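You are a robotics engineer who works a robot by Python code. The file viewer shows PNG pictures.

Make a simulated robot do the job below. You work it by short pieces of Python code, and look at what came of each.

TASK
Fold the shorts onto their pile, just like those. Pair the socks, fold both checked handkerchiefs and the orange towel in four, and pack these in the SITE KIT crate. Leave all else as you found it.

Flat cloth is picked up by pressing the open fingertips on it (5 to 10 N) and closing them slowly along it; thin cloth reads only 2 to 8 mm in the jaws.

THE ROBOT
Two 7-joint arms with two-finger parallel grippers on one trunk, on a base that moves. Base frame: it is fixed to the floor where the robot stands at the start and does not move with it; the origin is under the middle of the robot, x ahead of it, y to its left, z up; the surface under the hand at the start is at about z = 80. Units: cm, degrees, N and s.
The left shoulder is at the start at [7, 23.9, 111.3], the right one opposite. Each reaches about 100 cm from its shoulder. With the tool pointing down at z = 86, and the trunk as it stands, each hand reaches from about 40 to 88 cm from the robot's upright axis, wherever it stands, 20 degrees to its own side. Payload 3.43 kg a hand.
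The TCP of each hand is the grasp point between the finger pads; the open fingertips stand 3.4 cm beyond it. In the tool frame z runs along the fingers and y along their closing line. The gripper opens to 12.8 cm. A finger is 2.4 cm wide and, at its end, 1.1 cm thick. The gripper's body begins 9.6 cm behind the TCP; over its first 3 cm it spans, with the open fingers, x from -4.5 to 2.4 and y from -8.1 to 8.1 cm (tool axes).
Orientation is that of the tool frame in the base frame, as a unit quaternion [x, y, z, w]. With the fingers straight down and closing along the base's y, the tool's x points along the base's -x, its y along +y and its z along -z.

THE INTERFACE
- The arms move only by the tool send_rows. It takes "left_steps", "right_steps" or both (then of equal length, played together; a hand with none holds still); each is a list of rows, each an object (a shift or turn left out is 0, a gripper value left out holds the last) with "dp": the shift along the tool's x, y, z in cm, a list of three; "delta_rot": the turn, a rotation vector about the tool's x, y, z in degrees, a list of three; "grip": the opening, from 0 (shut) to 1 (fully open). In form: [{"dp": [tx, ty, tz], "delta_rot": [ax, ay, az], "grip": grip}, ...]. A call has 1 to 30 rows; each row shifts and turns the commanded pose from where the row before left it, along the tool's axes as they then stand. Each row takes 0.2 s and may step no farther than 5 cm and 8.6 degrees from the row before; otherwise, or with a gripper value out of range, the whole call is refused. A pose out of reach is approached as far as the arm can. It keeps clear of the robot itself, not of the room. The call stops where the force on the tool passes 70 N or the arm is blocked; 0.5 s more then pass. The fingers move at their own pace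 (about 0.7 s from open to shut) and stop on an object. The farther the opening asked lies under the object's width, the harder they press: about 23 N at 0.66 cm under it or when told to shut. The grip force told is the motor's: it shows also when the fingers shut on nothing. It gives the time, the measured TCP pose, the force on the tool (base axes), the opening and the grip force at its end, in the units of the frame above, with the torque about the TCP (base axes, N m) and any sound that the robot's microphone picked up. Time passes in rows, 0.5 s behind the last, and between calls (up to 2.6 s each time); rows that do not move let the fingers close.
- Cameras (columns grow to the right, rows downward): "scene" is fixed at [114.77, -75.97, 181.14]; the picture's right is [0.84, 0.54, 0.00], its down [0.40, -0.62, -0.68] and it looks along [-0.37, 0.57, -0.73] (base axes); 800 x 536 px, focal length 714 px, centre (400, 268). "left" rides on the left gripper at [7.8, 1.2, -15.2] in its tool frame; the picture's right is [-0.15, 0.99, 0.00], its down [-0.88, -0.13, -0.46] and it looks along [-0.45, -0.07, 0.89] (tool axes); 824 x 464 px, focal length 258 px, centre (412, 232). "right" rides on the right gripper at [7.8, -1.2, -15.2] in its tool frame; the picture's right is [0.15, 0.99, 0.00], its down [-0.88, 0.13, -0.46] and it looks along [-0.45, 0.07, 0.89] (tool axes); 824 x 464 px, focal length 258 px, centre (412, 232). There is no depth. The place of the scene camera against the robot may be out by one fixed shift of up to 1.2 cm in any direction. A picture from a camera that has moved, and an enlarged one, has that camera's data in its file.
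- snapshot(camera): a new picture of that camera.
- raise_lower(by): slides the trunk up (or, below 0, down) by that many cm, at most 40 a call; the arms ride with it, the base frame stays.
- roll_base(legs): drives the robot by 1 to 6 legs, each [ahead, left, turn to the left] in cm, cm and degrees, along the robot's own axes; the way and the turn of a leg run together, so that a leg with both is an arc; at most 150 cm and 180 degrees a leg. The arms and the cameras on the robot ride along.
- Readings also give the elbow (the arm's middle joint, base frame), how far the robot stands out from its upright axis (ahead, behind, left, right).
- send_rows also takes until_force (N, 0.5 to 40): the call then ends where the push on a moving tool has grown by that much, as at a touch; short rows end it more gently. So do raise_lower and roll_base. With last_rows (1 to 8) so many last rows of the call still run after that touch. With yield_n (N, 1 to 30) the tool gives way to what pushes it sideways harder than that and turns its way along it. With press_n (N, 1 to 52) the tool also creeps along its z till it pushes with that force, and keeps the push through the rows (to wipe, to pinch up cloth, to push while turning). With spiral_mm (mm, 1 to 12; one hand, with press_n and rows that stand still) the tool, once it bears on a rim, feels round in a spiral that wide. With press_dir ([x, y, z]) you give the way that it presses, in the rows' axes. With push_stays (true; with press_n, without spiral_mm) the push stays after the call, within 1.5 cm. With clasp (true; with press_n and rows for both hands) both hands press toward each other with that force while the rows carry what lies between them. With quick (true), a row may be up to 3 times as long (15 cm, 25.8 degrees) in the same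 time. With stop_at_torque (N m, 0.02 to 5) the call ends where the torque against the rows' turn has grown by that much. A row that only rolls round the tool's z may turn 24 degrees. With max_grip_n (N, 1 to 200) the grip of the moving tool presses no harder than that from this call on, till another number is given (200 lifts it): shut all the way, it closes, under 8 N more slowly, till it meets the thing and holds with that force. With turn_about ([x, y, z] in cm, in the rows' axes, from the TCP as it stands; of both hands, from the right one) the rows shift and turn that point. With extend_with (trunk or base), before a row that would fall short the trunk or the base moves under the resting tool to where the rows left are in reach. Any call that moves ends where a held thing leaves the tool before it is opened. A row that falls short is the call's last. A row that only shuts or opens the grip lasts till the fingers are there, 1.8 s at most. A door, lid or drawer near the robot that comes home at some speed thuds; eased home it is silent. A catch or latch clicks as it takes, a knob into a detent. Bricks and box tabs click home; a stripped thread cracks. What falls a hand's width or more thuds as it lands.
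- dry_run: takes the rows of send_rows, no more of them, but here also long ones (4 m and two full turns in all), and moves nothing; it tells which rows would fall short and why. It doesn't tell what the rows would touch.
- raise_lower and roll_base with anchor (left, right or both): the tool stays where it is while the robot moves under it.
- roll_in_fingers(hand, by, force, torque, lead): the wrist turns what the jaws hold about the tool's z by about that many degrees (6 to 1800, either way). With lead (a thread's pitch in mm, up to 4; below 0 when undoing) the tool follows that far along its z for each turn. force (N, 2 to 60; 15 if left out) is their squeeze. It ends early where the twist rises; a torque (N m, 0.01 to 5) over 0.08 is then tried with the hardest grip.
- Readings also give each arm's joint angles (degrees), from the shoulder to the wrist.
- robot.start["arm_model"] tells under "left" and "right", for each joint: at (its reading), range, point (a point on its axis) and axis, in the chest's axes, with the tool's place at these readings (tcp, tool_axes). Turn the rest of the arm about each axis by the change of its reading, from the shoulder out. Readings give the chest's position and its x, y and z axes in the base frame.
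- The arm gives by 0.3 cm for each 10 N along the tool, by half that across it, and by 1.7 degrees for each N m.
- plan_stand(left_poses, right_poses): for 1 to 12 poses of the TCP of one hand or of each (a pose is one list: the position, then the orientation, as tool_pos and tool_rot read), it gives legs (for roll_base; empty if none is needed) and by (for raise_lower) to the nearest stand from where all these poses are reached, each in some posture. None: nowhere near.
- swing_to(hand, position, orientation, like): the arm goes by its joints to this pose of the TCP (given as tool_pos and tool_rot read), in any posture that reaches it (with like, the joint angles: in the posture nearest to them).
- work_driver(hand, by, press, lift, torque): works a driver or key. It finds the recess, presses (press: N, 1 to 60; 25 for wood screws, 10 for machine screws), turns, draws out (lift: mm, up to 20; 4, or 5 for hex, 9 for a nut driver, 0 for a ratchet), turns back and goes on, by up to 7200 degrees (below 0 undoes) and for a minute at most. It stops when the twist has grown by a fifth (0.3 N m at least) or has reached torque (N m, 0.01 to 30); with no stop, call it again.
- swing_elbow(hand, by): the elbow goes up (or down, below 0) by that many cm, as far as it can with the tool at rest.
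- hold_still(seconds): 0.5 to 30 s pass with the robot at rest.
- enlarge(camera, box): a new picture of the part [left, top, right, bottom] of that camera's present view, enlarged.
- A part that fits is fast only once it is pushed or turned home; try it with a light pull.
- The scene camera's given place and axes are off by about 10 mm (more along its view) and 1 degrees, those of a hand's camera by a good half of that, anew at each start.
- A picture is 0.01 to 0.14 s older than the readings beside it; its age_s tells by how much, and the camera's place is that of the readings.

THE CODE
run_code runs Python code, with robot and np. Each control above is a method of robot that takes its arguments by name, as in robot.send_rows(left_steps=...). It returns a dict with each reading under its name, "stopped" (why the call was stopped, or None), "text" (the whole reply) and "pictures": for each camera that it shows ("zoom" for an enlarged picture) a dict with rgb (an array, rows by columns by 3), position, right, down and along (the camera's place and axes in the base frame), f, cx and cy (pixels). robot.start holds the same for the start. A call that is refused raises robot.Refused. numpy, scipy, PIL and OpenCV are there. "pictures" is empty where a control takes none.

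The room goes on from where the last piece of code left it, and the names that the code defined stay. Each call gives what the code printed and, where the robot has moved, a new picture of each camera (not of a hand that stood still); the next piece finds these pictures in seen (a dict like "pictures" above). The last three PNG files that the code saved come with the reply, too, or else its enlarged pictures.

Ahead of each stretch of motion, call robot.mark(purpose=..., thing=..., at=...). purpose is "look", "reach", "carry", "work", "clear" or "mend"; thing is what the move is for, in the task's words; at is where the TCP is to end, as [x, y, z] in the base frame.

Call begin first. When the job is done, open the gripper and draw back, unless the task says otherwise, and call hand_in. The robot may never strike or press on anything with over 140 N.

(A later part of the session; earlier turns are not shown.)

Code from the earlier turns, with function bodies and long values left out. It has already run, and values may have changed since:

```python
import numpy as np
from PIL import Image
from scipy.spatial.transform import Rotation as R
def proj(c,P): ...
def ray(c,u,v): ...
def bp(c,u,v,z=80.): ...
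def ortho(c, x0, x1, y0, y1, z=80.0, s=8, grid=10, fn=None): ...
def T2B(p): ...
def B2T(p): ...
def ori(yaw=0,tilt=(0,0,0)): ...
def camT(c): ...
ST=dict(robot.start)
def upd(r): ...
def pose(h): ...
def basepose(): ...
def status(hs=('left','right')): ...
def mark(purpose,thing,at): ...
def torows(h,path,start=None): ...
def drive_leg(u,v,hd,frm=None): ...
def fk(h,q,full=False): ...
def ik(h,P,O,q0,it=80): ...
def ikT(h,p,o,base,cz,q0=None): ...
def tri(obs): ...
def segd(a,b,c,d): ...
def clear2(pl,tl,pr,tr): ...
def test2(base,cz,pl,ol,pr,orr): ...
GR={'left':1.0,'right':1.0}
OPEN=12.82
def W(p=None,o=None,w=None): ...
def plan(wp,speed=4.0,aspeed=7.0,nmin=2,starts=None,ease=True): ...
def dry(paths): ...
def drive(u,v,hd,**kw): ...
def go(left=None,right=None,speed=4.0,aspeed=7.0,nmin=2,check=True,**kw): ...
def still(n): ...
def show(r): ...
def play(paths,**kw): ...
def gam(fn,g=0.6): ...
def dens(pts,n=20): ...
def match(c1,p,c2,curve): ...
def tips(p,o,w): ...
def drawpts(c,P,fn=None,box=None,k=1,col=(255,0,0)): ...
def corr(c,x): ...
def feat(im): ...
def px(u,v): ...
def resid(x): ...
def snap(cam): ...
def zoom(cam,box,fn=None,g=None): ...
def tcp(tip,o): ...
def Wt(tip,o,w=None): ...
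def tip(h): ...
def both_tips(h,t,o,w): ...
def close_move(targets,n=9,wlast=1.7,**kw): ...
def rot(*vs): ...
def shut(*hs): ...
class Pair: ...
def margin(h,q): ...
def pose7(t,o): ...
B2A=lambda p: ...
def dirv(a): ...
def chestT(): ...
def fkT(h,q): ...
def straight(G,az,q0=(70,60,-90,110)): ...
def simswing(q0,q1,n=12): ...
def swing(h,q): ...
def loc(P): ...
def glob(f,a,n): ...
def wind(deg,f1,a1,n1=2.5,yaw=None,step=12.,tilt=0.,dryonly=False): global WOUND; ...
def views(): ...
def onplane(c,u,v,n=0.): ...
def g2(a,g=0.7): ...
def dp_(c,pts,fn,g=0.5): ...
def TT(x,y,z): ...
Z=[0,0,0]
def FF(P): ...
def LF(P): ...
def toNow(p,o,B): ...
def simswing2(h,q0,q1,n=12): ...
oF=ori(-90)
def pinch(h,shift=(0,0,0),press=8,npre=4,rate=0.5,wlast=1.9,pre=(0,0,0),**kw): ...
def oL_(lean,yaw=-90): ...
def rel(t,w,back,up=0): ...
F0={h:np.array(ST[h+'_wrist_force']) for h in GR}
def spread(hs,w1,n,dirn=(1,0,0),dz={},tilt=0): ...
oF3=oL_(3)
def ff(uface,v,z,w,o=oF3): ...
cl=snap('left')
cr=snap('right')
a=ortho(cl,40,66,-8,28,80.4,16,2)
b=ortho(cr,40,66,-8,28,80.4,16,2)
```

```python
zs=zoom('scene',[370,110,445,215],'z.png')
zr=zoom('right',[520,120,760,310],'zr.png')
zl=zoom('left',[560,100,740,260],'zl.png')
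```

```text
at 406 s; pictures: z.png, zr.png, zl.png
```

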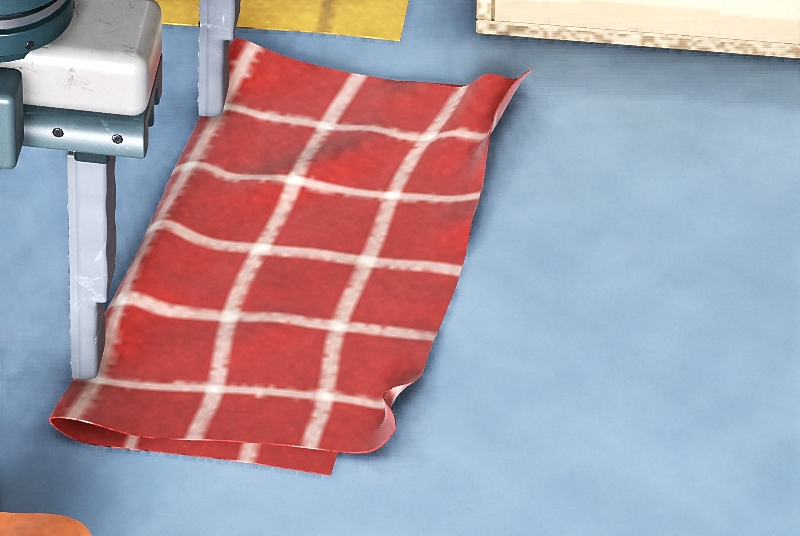

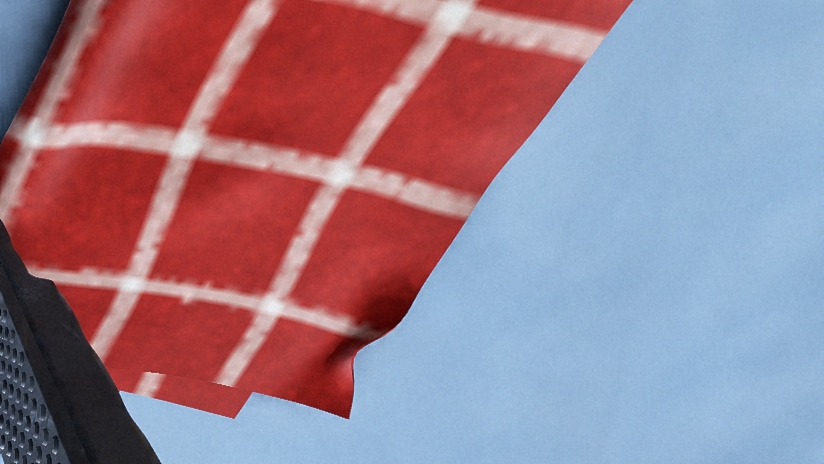

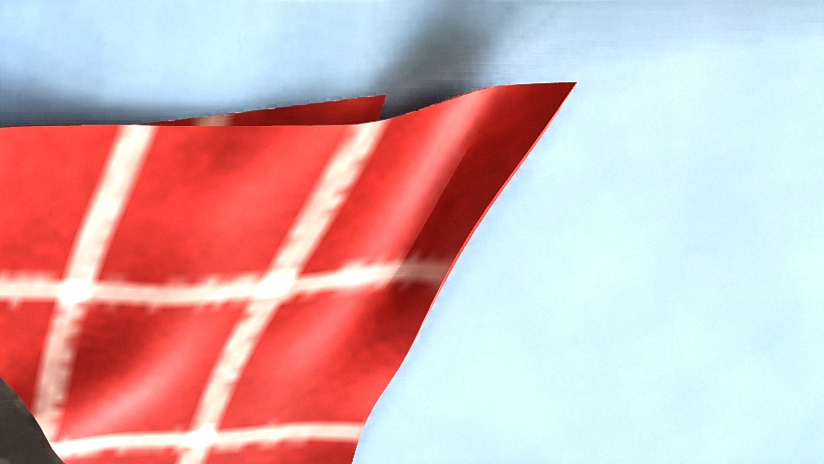

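```python
for nm,obs in [('upL',[(zs,532,69),(zl,577,82)]),('upL2',[(zs,488,136),(zl,447,273)]),('upL3',[(zs,479,196),(zl,362,431)]),('upR',[(zs,396,428),(zr,349,418)]),('upR2',[(zs,387,400),(zr,372,338)]),('upR3',[(zs,435,336),(zr,473,207)]),('loR',[(zs,332,474),(zr,234,418)])]:
    print(nm,tri(obs))
print('loL',bp(zl,385,95,80.2).round(1))
```

```text
upL (array([63.75, 22.36, 81.61]), [0.1, 0.1])
upL2 (array([62.41, 18.06, 81.08]), [0.46, 0.46])
upL3 (array([62.17, 13.59, 80.77]), [0.12, 0.12])
upR (array([60.32, -3.73, 81.68]), [0.06, 0.06])
upR2 (array([59.8 , -0.96, 81.01]), [0.3, 0.3])
upR3 (array([61.13,  3.79, 80.51]), [0.02, 0.02])
loR (array([57.76, -5.42, 80.29]), [0.0, 0.0])
loL [61.2 22.3 80.2]
at 406 s; pictures: none, as the robot has not moved
```

```python
oY=ori(-97); nY=dirv(-7); nY=np.array([nY[0],nY[1],0.])
inL=np.array([60.9,20.3,80.32]); inR=np.array([58.0,-1.9,80.24]); w=3.6
mark('mend','red checked handkerchief',tcp(inL,oY))
go(left=[ff(48.6,19,82.5,6),Wt(inL+nY*w/2+[-2,0,3.6],oY,w),Wt(inL+nY*w/2+[0,0,2],oY,w),Wt(inL+nY*w/2,oY,w)],
   right=[ff(45.8,0,82.5,6),Wt(inR+nY*w/2+[-2,0,3.6],oY,w),Wt(inR+nY*w/2+[0,0,2],oY,w),Wt(inR+nY*w/2,oY,w)],speed=2.0)
zr=zoom('right',[330,130,530,280]); zl=zoom('left',[320,120,520,270])
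im=np.hstack([zl['rgb'],zr['rgb']])
close_move({'left':(tcp(inL+nY*0.55,oY),oY),'right':(tcp(inR+nY*0.55,oY),oY)},n=5,wlast=1.3)
status()
zr=zoom('right',[330,130,530,280]); zl=zoom('left',[320,120,520,270])
Image.fromarray(g2(np.vstack([im,np.hstack([zl['rgb'],zr['rgb']])]),0.8)).resize((1236,696)).save('lr.png')
zs=zoom('scene',[320,100,460,215],'z.png')
```

```text
left p [61.47 20.21 83.72] z [ 0. -0. -1.] y [ 0.99 -0.12  0.  ] open 0.43 gf 3.8 F [-0.9 -1.8  0.1] q [77.3, 21.1, -99.6, 77.8, 80.8, -73.5, -27.9] elb [ 46.  49. 118.]
right p [58.56 -1.98 83.64] z [ 0. -0. -1.] y [ 0.99 -0.12  0.  ] open 0.18 gf 22.8 F [-0.3 -0.1  0.6] q [78.9, 21.7, -102.4, 76.3, -96.9, 71.6, -35.7] elb [ 34. -23. 118.]
base [-6.5 21.2 -9.7] chest z 127.1 t 415.7 stopped None
at 416 s; pictures: scene, right, left, lr.png, z.png
```

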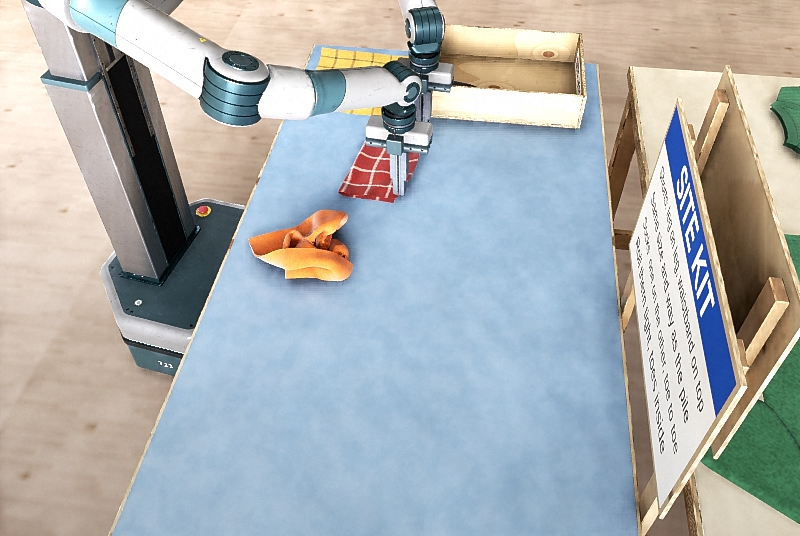

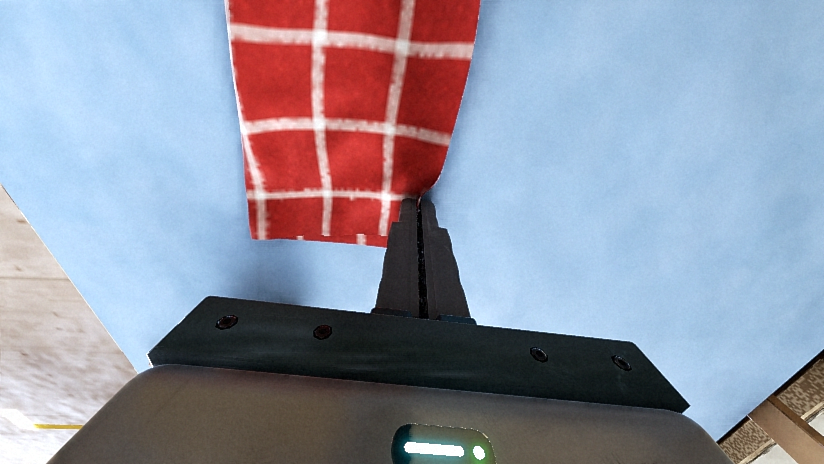

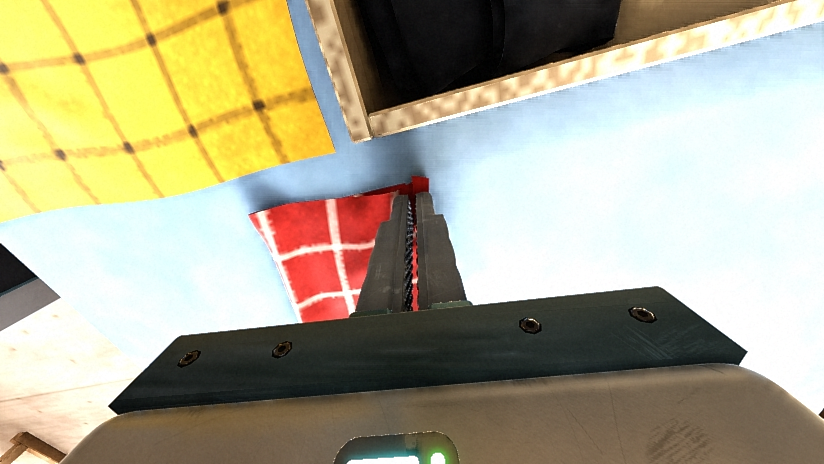

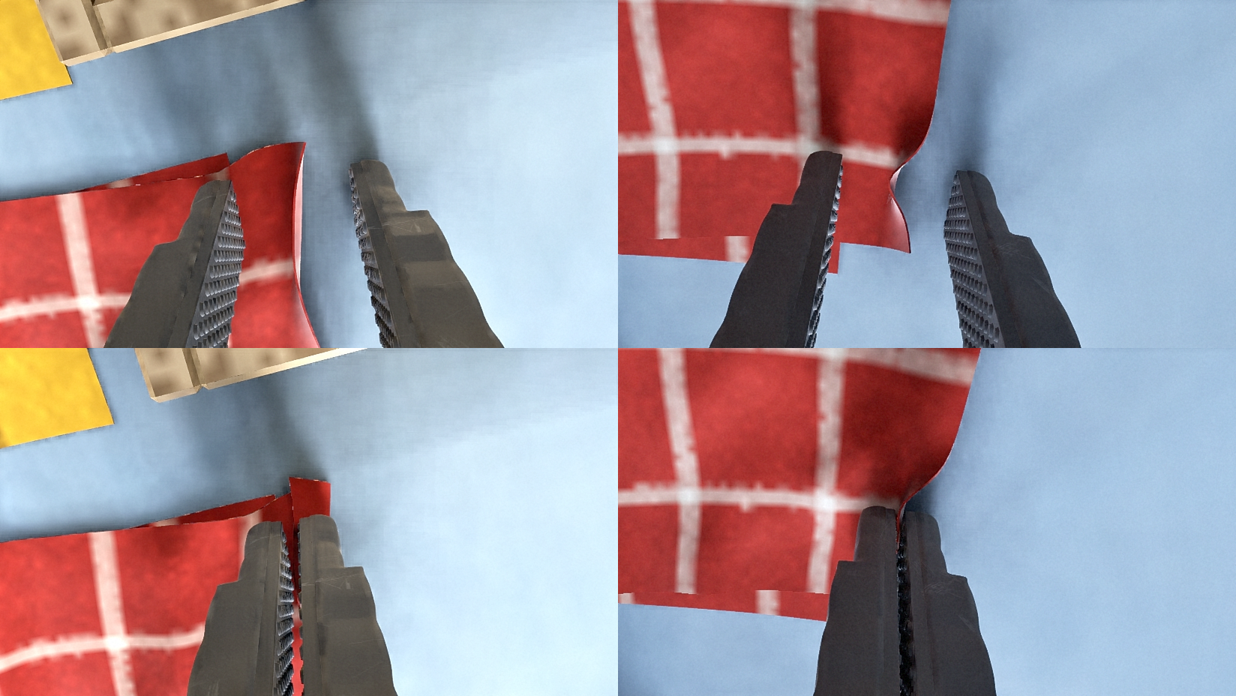

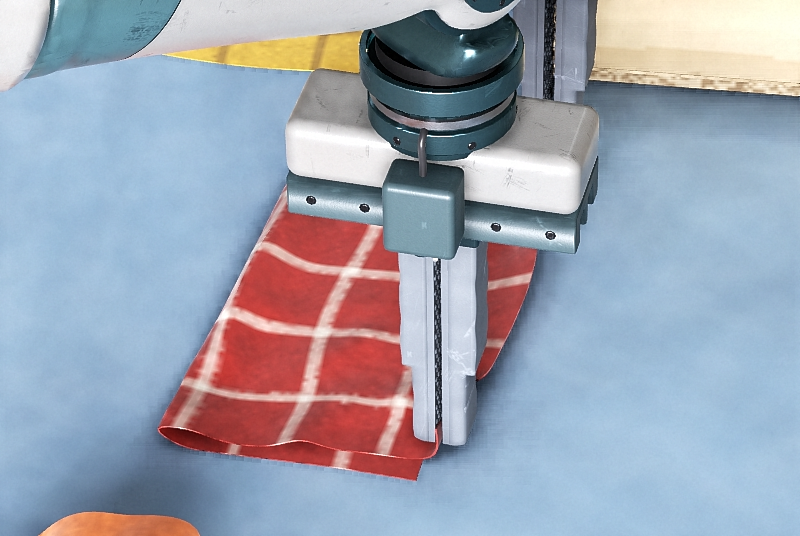

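```python
tl,tr=tip('left'),tip('right'); tl[2]=tr[2]=80.25
sY=np.array([-nY[1],nY[0],0])
def oYl(ln): return R.from_rotvec(sY*np.radians(ln))*oY
print(oYl(30).apply([0,0,1]))
arc=[(-1.5,3.5,0,0),(-6.5,9.5,0,0.1),(-12.5,11.8,0,0.2),(-17.5,9.3,0,0.3),(-14,10.2,5,0.5),(-9,8.3,15,0.7),(-5,4.3,26,0.9),(-3.2,1.1,30,1)]
L=[Wt(tl+nY*(d-0.3*s)+sY*(0.1*s)+[0,0,z],oYl(ln)) for d,z,ln,s in arc]
Rr=[Wt(tr+nY*(d+0.2*s)-sY*(1.2*s)+[0,0,z],oYl(ln)) for d,z,ln,s in arc]
mark('mend','red checked handkerchief',L[-1][0])
go(left=L,right=Rr,speed=2.0,aspeed=4)
status()
zs=zoom('scene',[300,100,460,215],'z.png')
cl=snap('left'); cr=snap('right')
a=ortho(cl,40,66,-8,28,80.4,16,2); b=ortho(cr,40,66,-8,28,80.4,16,2)
Image.fromarray(np.hstack([a,b])).save('o.png')
```

```text
[-0.49627308  0.06093467 -0.8660254 ]
left p [59.74 20.4  84.29] z [-0.49  0.06 -0.87] y [ 0.86 -0.1  -0.5 ] open 0.14 gf 23.8 F [-2.6 -7.3 -1.5] q [74.1, 7.9, -95.3, 41.6, 102.5, -97.2, -53.6] elb [ 46.  39. 115.]
right p [57.21 -2.96 84.33] z [-0.49  0.06 -0.87] y [ 0.86 -0.11 -0.49] open 0.18 gf 23.2 F [0.  3.4 0.6] q [75.9, 6.7, -101.3, 35.7, -74.6, 97.4, -64.1] elb [ 37. -12. 116.]
base [-6.5 21.2 -9.7] chest z 127.12 t 420.9 stopped None
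at 421 s; pictures: scene, right, left, z.png, o.png
```

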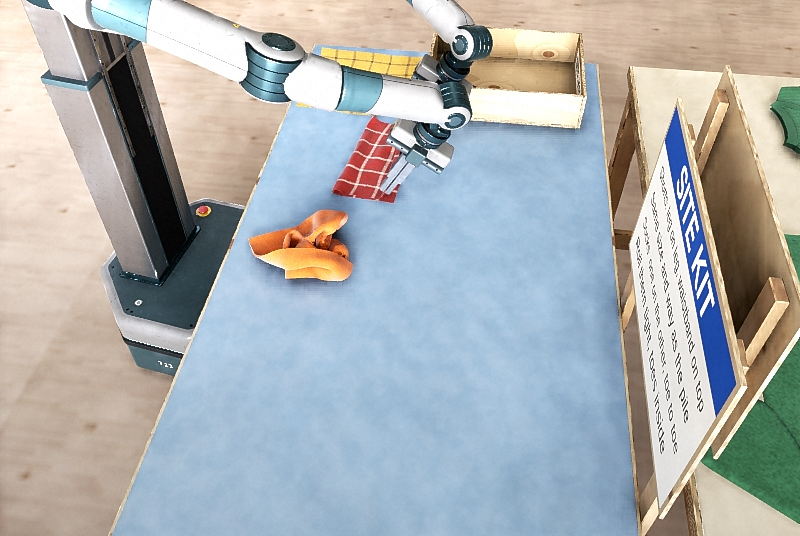

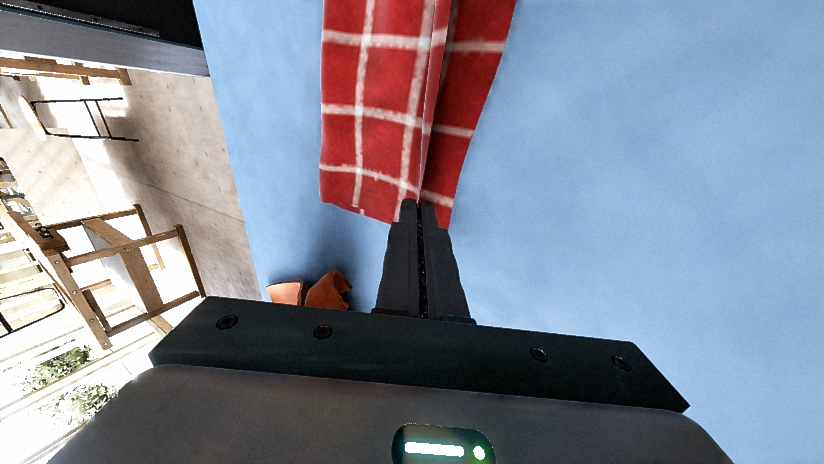

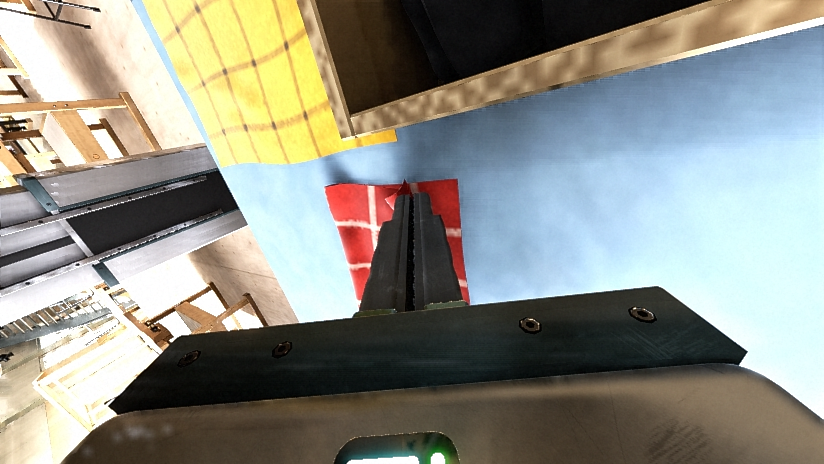

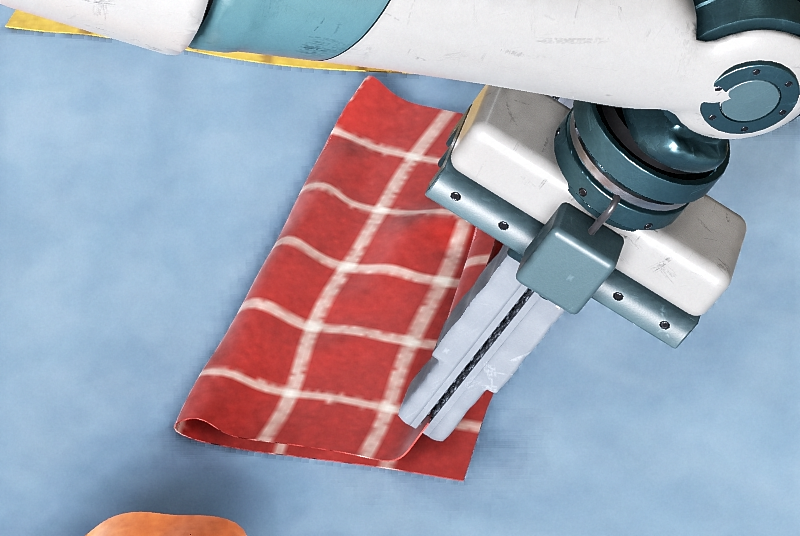

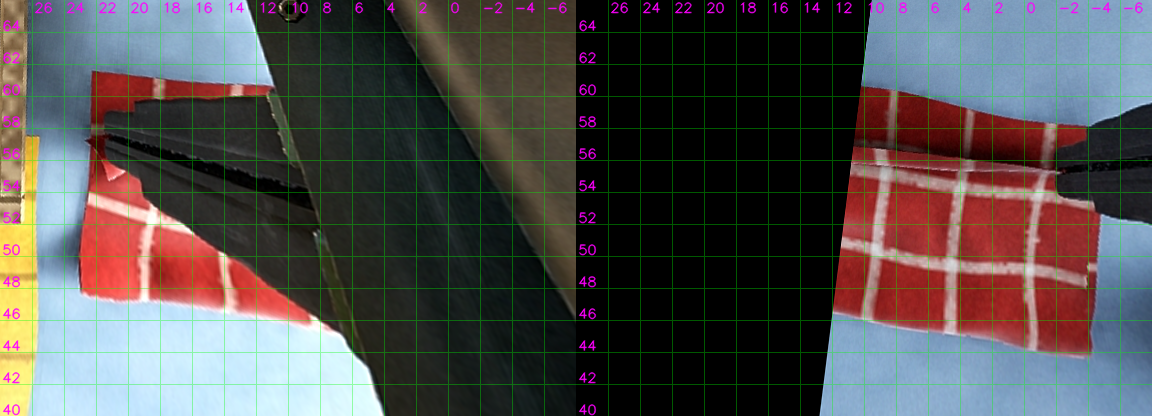

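```python
o30=oYl(30); y30=o30.apply([0,1,0]); z30=o30.apply([0,0,1])
tl,tr=tip('left'),tip('right')
def rel(t,w,back,up=0): return Wt(t-y30*(w-0.2)/2*0.6-z30*back+[0,0,up],o30,w)
mark('clear','red checked handkerchief',tcp(tl-z30*7,o30))
go(left=[rel(tl,1.5,0),rel(tl,4.5,0.5,0),rel(tl,5,3.5,-1.0),rel(tl,5,8,0)],right=[rel(tr,1.5,0),rel(tr,4.5,0.5,0),rel(tr,5,3.5,-1.0),rel(tr,5,8,0)],speed=1.0)
status()
zs=zoom('scene',[300,100,460,215],'z.png')
cl=snap('left'); cr=snap('right')
a=ortho(cl,40,66,-8,28,80.4,16,2); b=ortho(cr,40,66,-8,28,80.4,16,2)
Image.fromarray(np.hstack([a,b])).save('o.png')
```

```text
left p [62.53 20.21 91.86] z [-0.5   0.07 -0.86] y [ 0.86 -0.11 -0.5 ] open 5.0 gf 0.1 F [-2.6 -4.9 -2.7] q [79.9, 6.1, -94.4, 36.8, 104.7, -103.8, -55.9] elb [ 47.  38. 119.]
right p [60.23 -3.27 91.88] z [-0.5   0.06 -0.86] y [ 0.86 -0.11 -0.5 ] open 5.0 gf 0.1 F [-0.2  1.5  0.1] q [80.9, 1.7, -100.6, 24.3, -73.9, 105.6, -69.6] elb [ 39.  -9. 120.]
base [-6.5 21.2 -9.7] chest z 127.14 t 424.3 stopped None
at 424 s; pictures: scene, right, left, z.png, o.png
```

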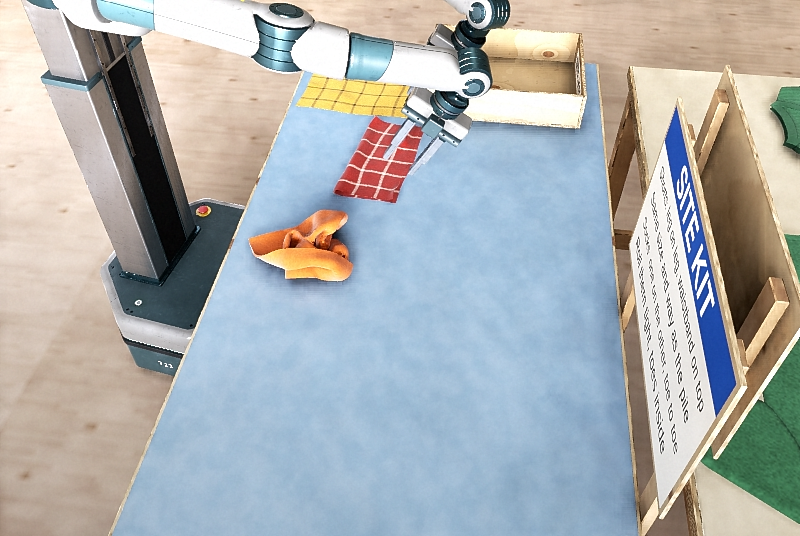

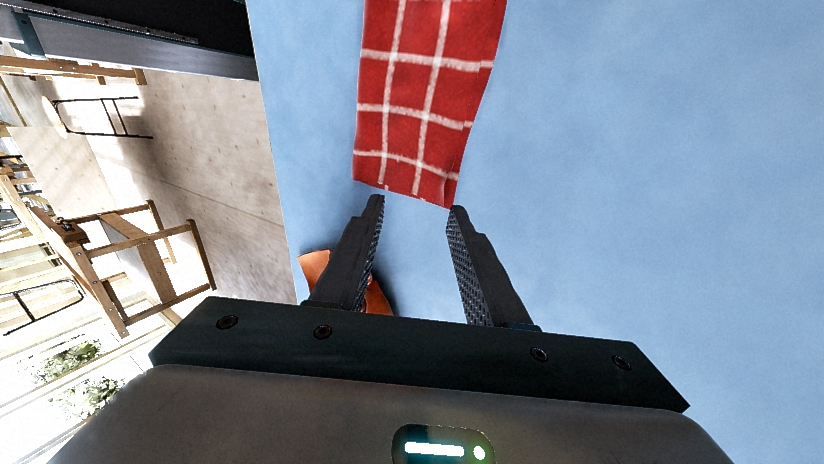

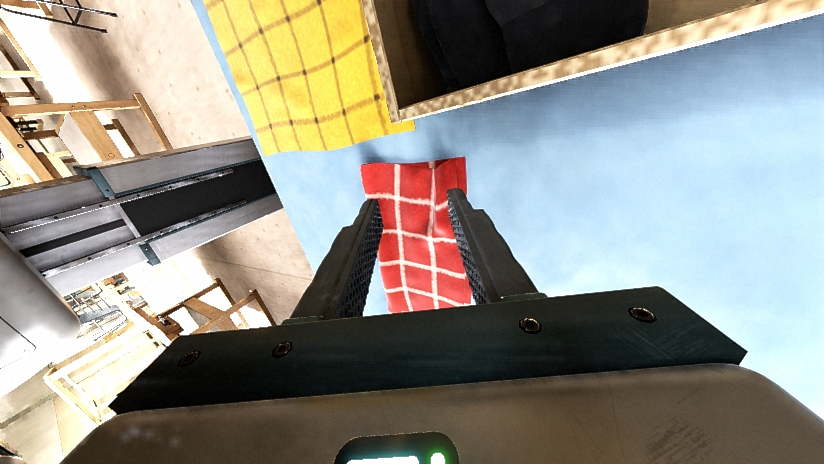

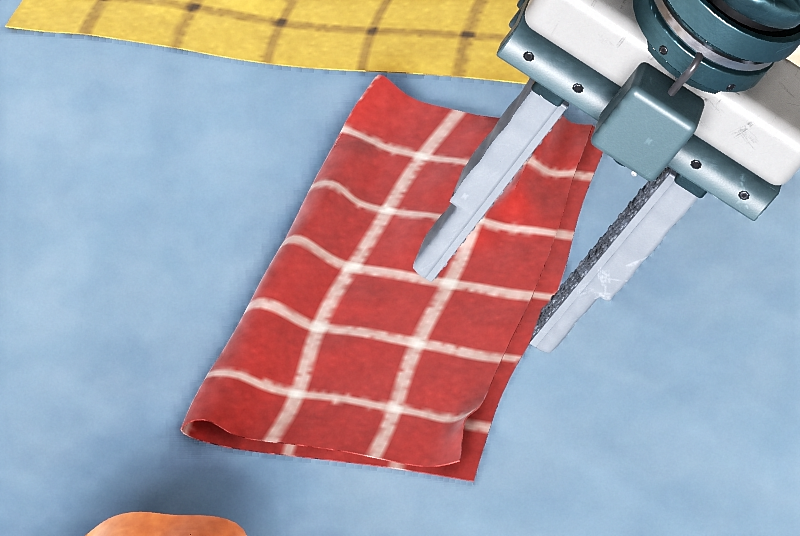

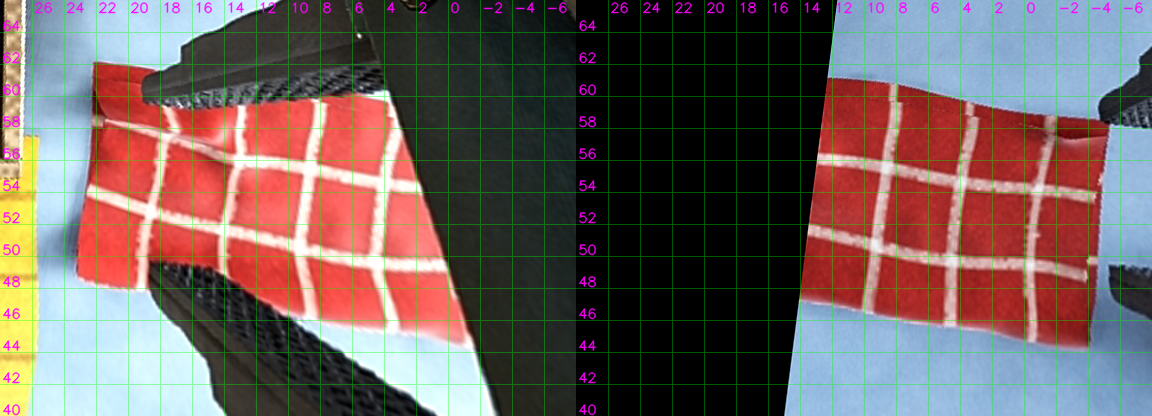

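```python
oM=ori(-187)
mark('reach','red checked handkerchief',[53.4,9.5,83.7])
pr,orr=pose('right')
go(left=[Wt([56,14,90],ori(-135,(0,12,0)),7),Wt([53.4,9.5,85],oM,8),Wt([53.4,9.5,82.0],oM,8)],
   right=[W([50,-10,96],oL_(15),6),W([38,-14,97],oF,7),W([36,-14,97],oF,7)],speed=3.0)
status()
zs=zoom('scene',[300,100,460,215],'z.png')
cl=snap('left')
a=ortho(cl,40,66,-8,28,80.4,24,2)
Image.fromarray(a).save('o.png')
```

```text
left p [53.37  9.42 85.47] z [-0.  0. -1.] y [-0.12 -0.99 -0.  ] open 7.88 gf 0.1 F [ 0.  -0.1  0.1] q [78.4, 11.2, -100.3, 83.7, 79.7, -76.4, -102.3] elb [ 47.  42. 118.]
right p [ 35.64 -14.17  97.08] z [-0.  0. -1.] y [ 1.  0. -0.] open 7.02 gf 0.1 F [-0.   0.2  1. ] q [91.5, 56.9, -102.7, 127.6, -96.3, 80.3, -28.8] elb [ 17. -42. 127.]
base [-6.5 21.2 -9.7] chest z 126.92 t 428.7 stopped None
at 429 s; pictures: scene, right, left, z.png, o.png
```

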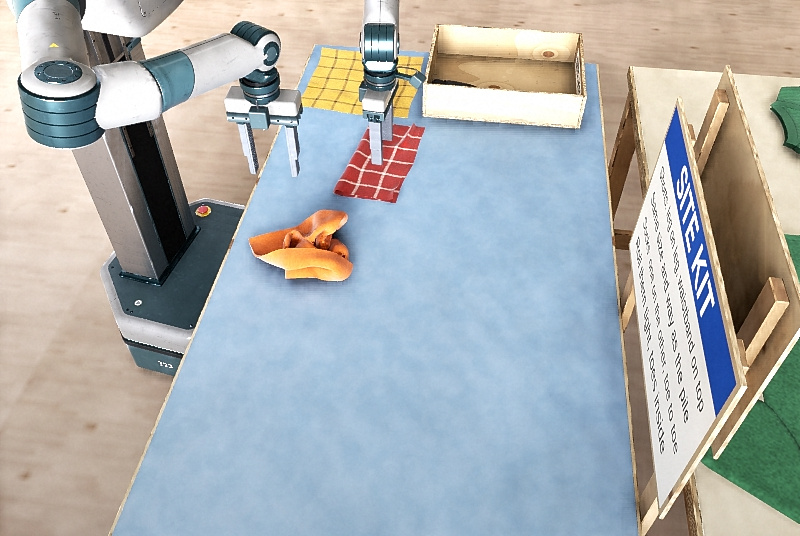

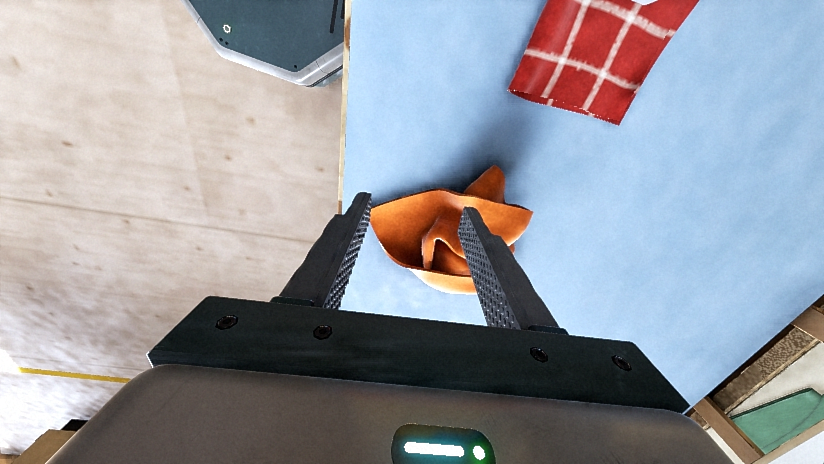

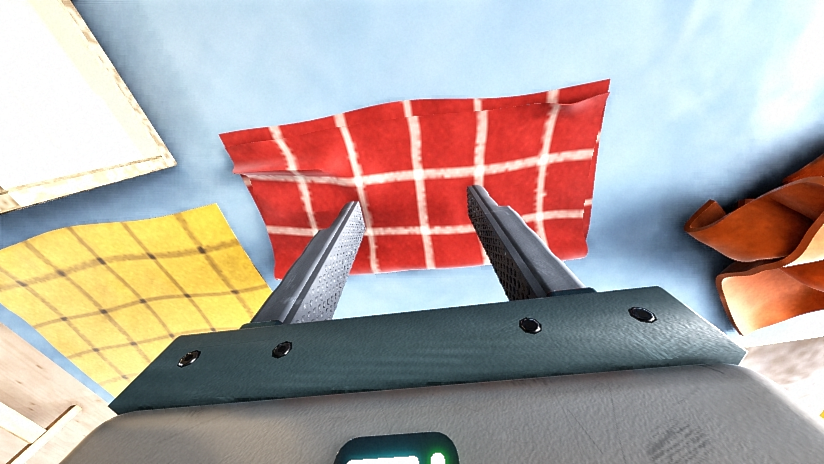

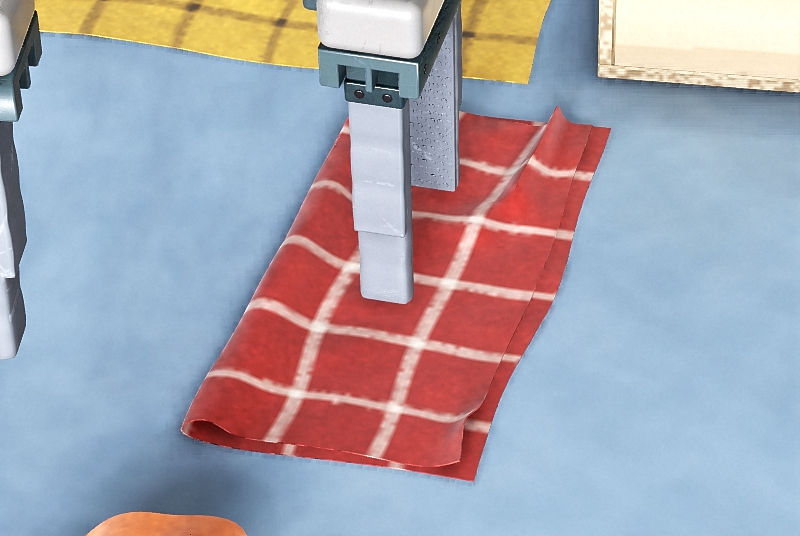

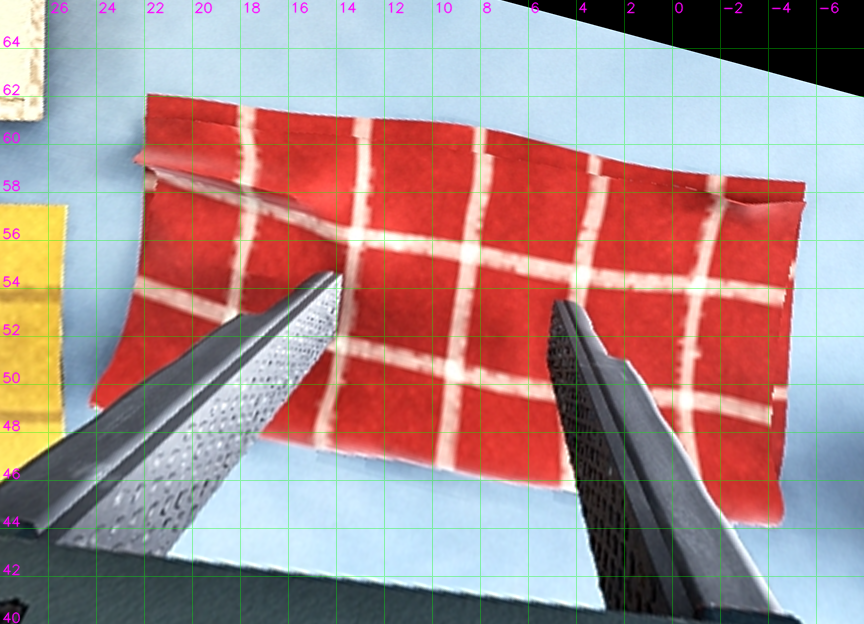

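```python
pinch('left',shift=(0,0,0),pre=(0,-0.5,-0.8),press=9,rate=0.5,npre=5)
status(['left'])
zs=zoom('scene',[300,100,460,215],'z.png')
zl=zoom('left',[250,70,600,300],'zl.png')
```

```text
left p [53.38  8.84 83.56] z [ 0. -0. -1.] y [-0.12 -0.99  0.  ] open 0.86 gf 2.3 F [-0.8  0.5  9.4] q [76.5, 10.1, -100.5, 81.5, 78.0, -75.3, -103.1] elb [ 46.  41. 116.]
base [-6.5 21.2 -9.7] chest z 126.92 t 437.8 stopped None
at 438 s; pictures: scene, left, z.png, zl.png
```

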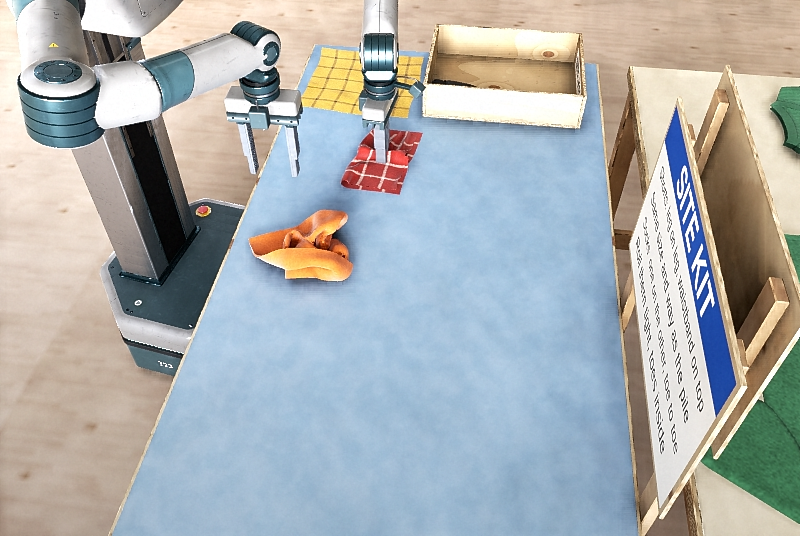

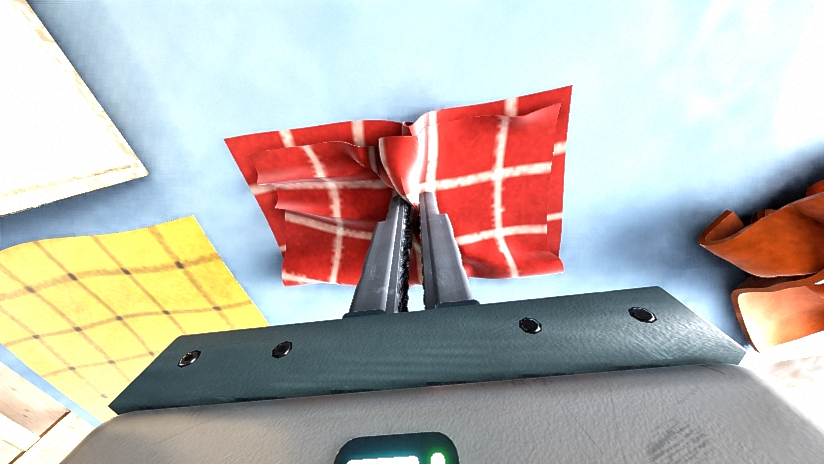

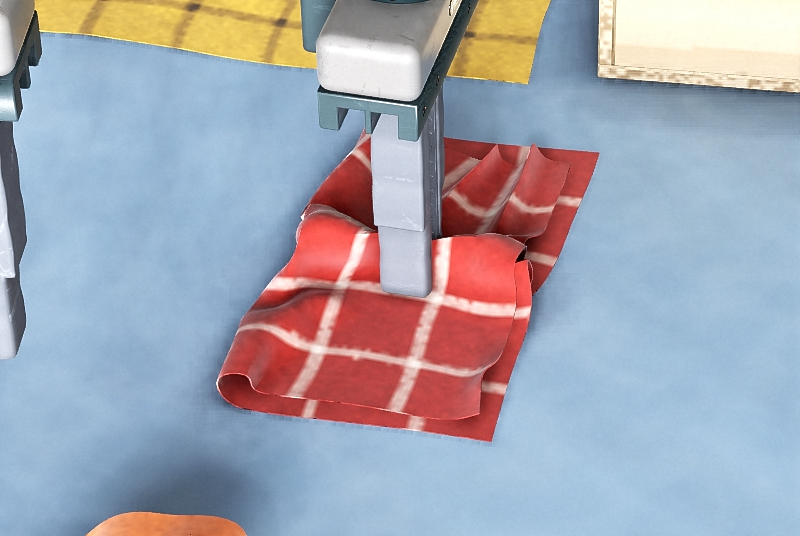

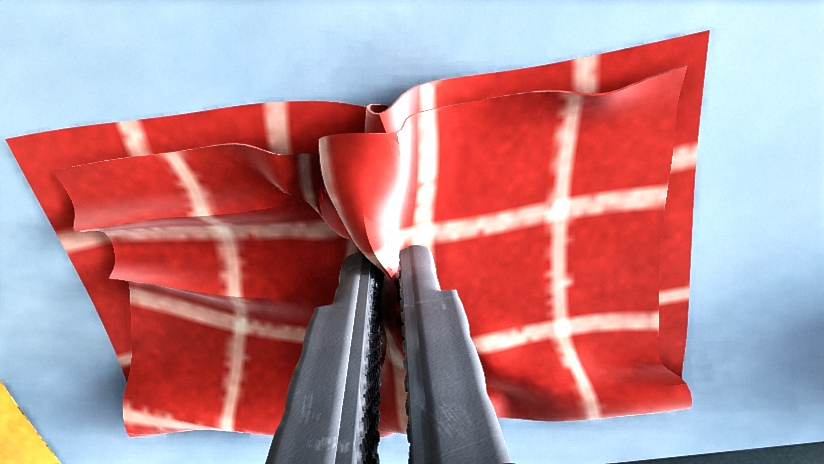

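```python
def reshut(h):
    w=ST[h+'_opening']
    r=upd(robot.send_rows(**{h+'_steps':[{'dp':Z,'grip':(w+0.35)/OPEN},{'dp':Z,'grip':0.},{'dp':Z,'grip':0.}]})); show(r)
shut('left'); status(['left'])
if ST['left_grip_force']<8: reshut('left'); status(['left'])
cl=snap('left')
a=ortho(cl,42,66,-6,24,80.3,26,2)
Image.fromarray(a).save('o.png')
```

```text
left p [53.38  8.84 83.56] z [ 0. -0. -1.] y [-0.12 -0.99  0.  ] open 0.86 gf 2.9 F [-0.9  0.4 10.2] q [76.5, 10.1, -100.4, 81.5, 78.0, -75.3, -103.1] elb [ 46.  41. 116.]
base [-6.5 21.2 -9.7] chest z 126.92 t 438.3 stopped None
left p [53.41  8.8  83.6 ] z [ 0.  0. -1.] y [-0.12 -0.99 -0.  ] open 0.32 gf 3.6 F [-0.  -0.1  0.1] q [76.6, 10.0, -100.4, 81.4, 78.2, -75.6, -103.1] elb [ 46.  41. 116.]
base [-6.5 21.2 -9.7] chest z 126.92 t 444.7 stopped None
at 445 s; pictures: scene, left, o.png
```

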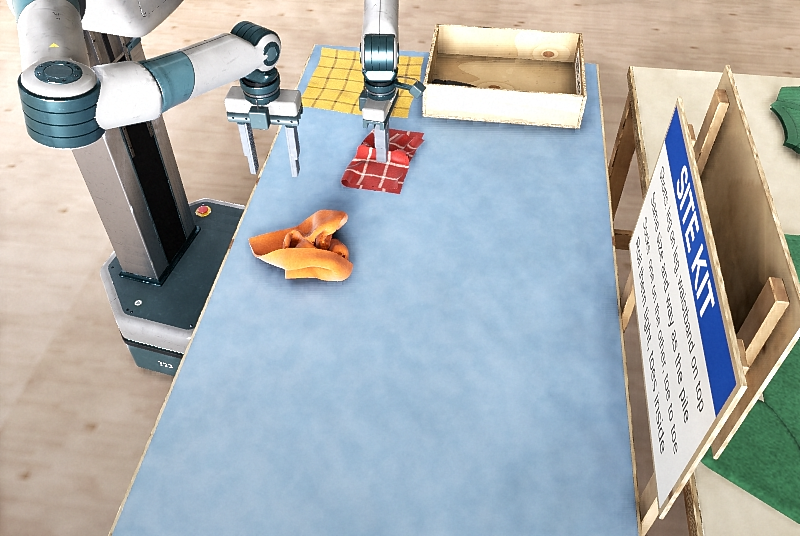

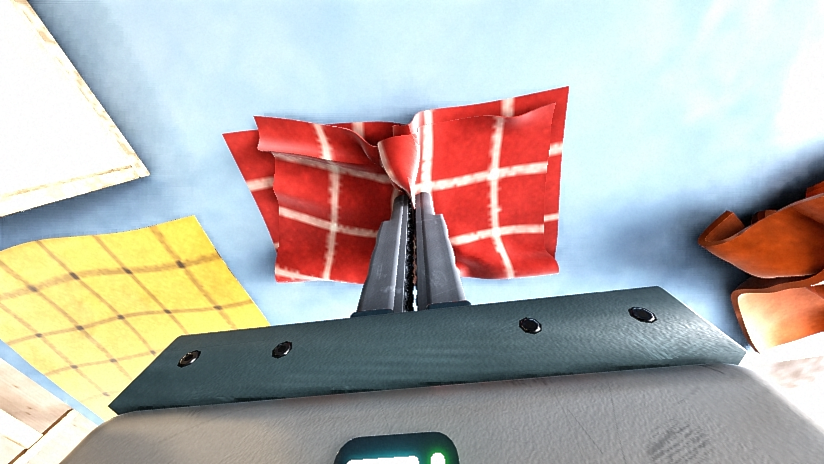

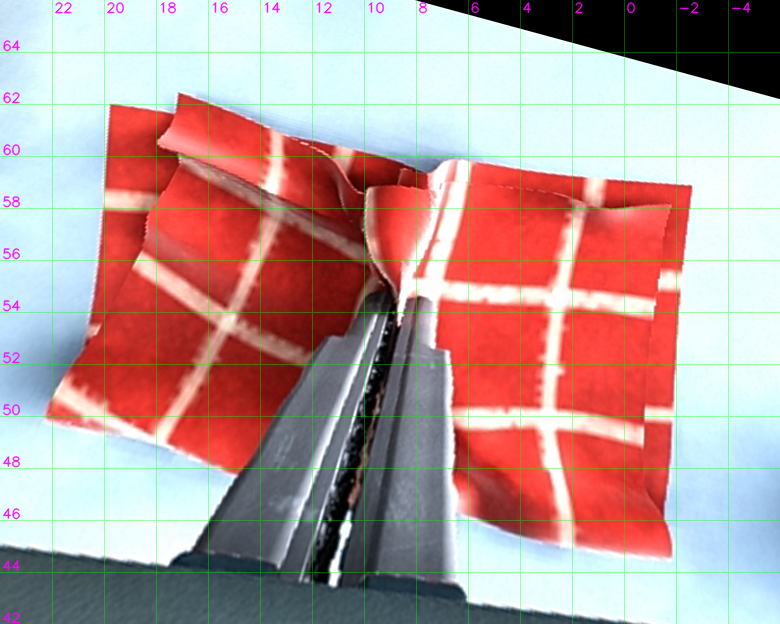

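```python
mark('work','red checked handkerchief',[53.4,8.8,100])
pl,ol=pose('left')
go(left=[W(pl+[0,0,4],ol)],speed=0.9)
status(['left'])
zs=zoom('scene',[320,100,440,205],'z.png')
zl=zoom('left',[280,110,570,310],'zl.png')
zr=zoom('right',[470,0,720,140],'zr.png')
```

```text
left p [53.36  8.94 87.07] z [ 0.  0. -1.] y [-0.12 -0.99 -0.  ] open 0.32 gf 3.8 F [-0.3 -0.1 -0.9] q [79.0, 11.0, -98.7, 84.3, 79.9, -78.2, -102.0] elb [ 47.  42. 118.]
base [-6.5 21.2 -9.7] chest z 126.92 t 446.4 stopped None
at 446 s; pictures: scene, left, z.png, zl.png, zr.png
```

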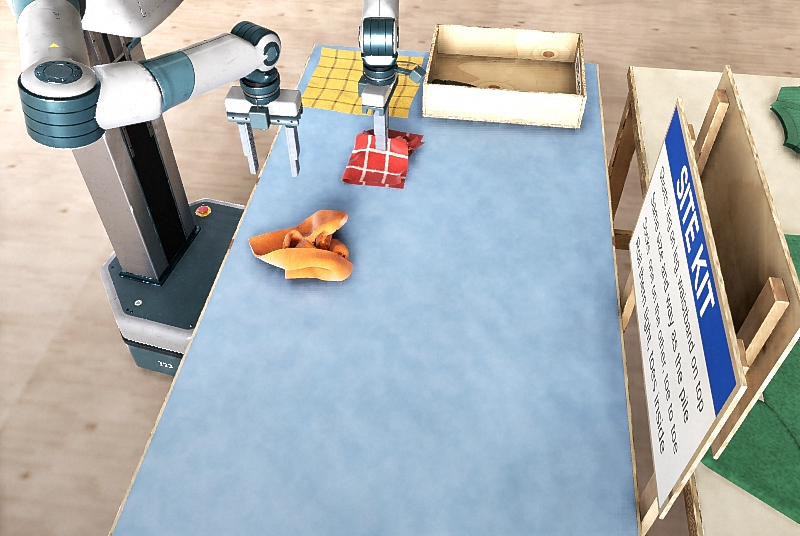

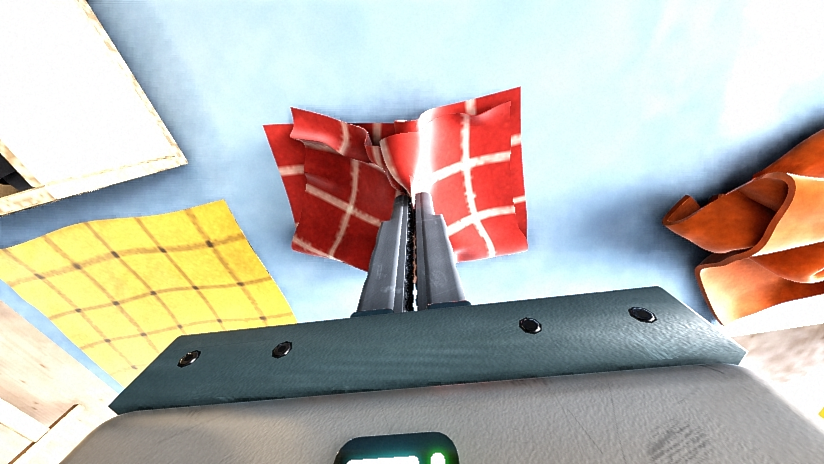

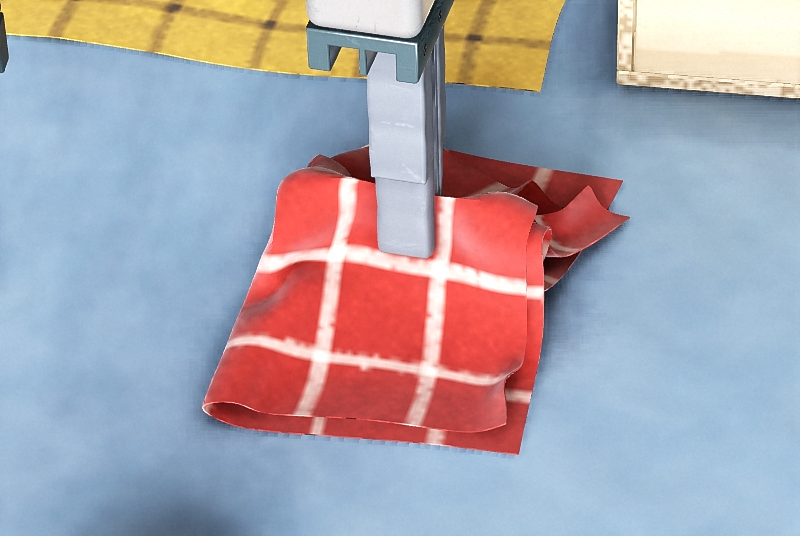

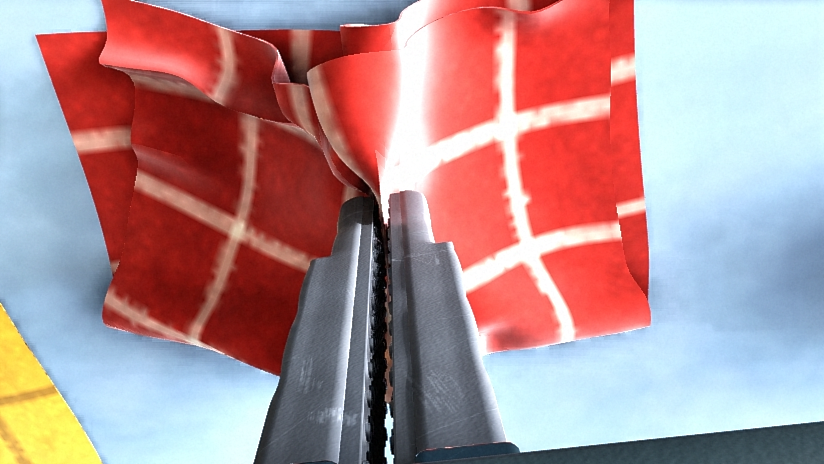

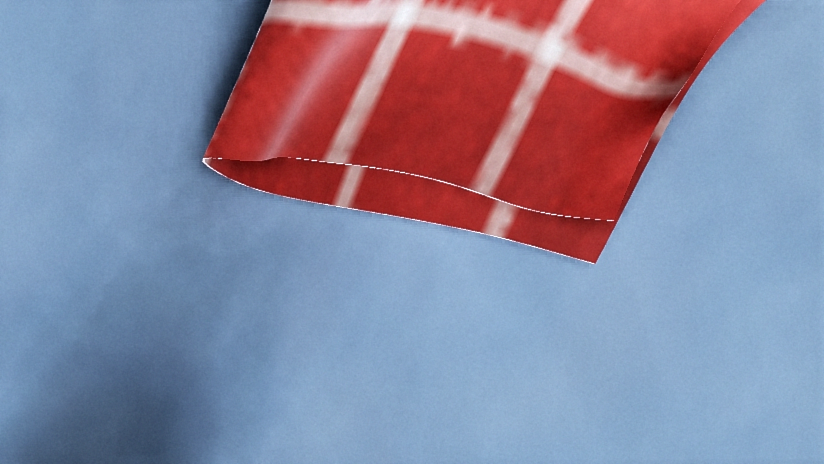

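```python
go(left=[Wt([53.4,8.9,93],oM),Wt([54.5,11,98.5],ori(-180))],speed=1.8)
status(['left'])
zs=zoom('scene',[310,60,450,190],'z.png')
zl=zoom('left',[280,110,570,310],'zl.png')
cr=snap('right'); Image.fromarray(cr['rgb']).save('zr.png')
```

```text
left p [ 54.48  11.04 101.96] z [ 0. -0. -1.] y [-0. -1.  0.] open 0.32 gf 3.7 F [ 0.  -0.4 -1.2] q [89.8, 15.2, -91.5, 90.2, 89.6, -88.3, -95.2] elb [ 48.  45. 127.]
base [-6.5 21.2 -9.7] chest z 126.99 t 448.9 stopped None
at 450 s; pictures: scene, left, z.png, zl.png, zr.png
```

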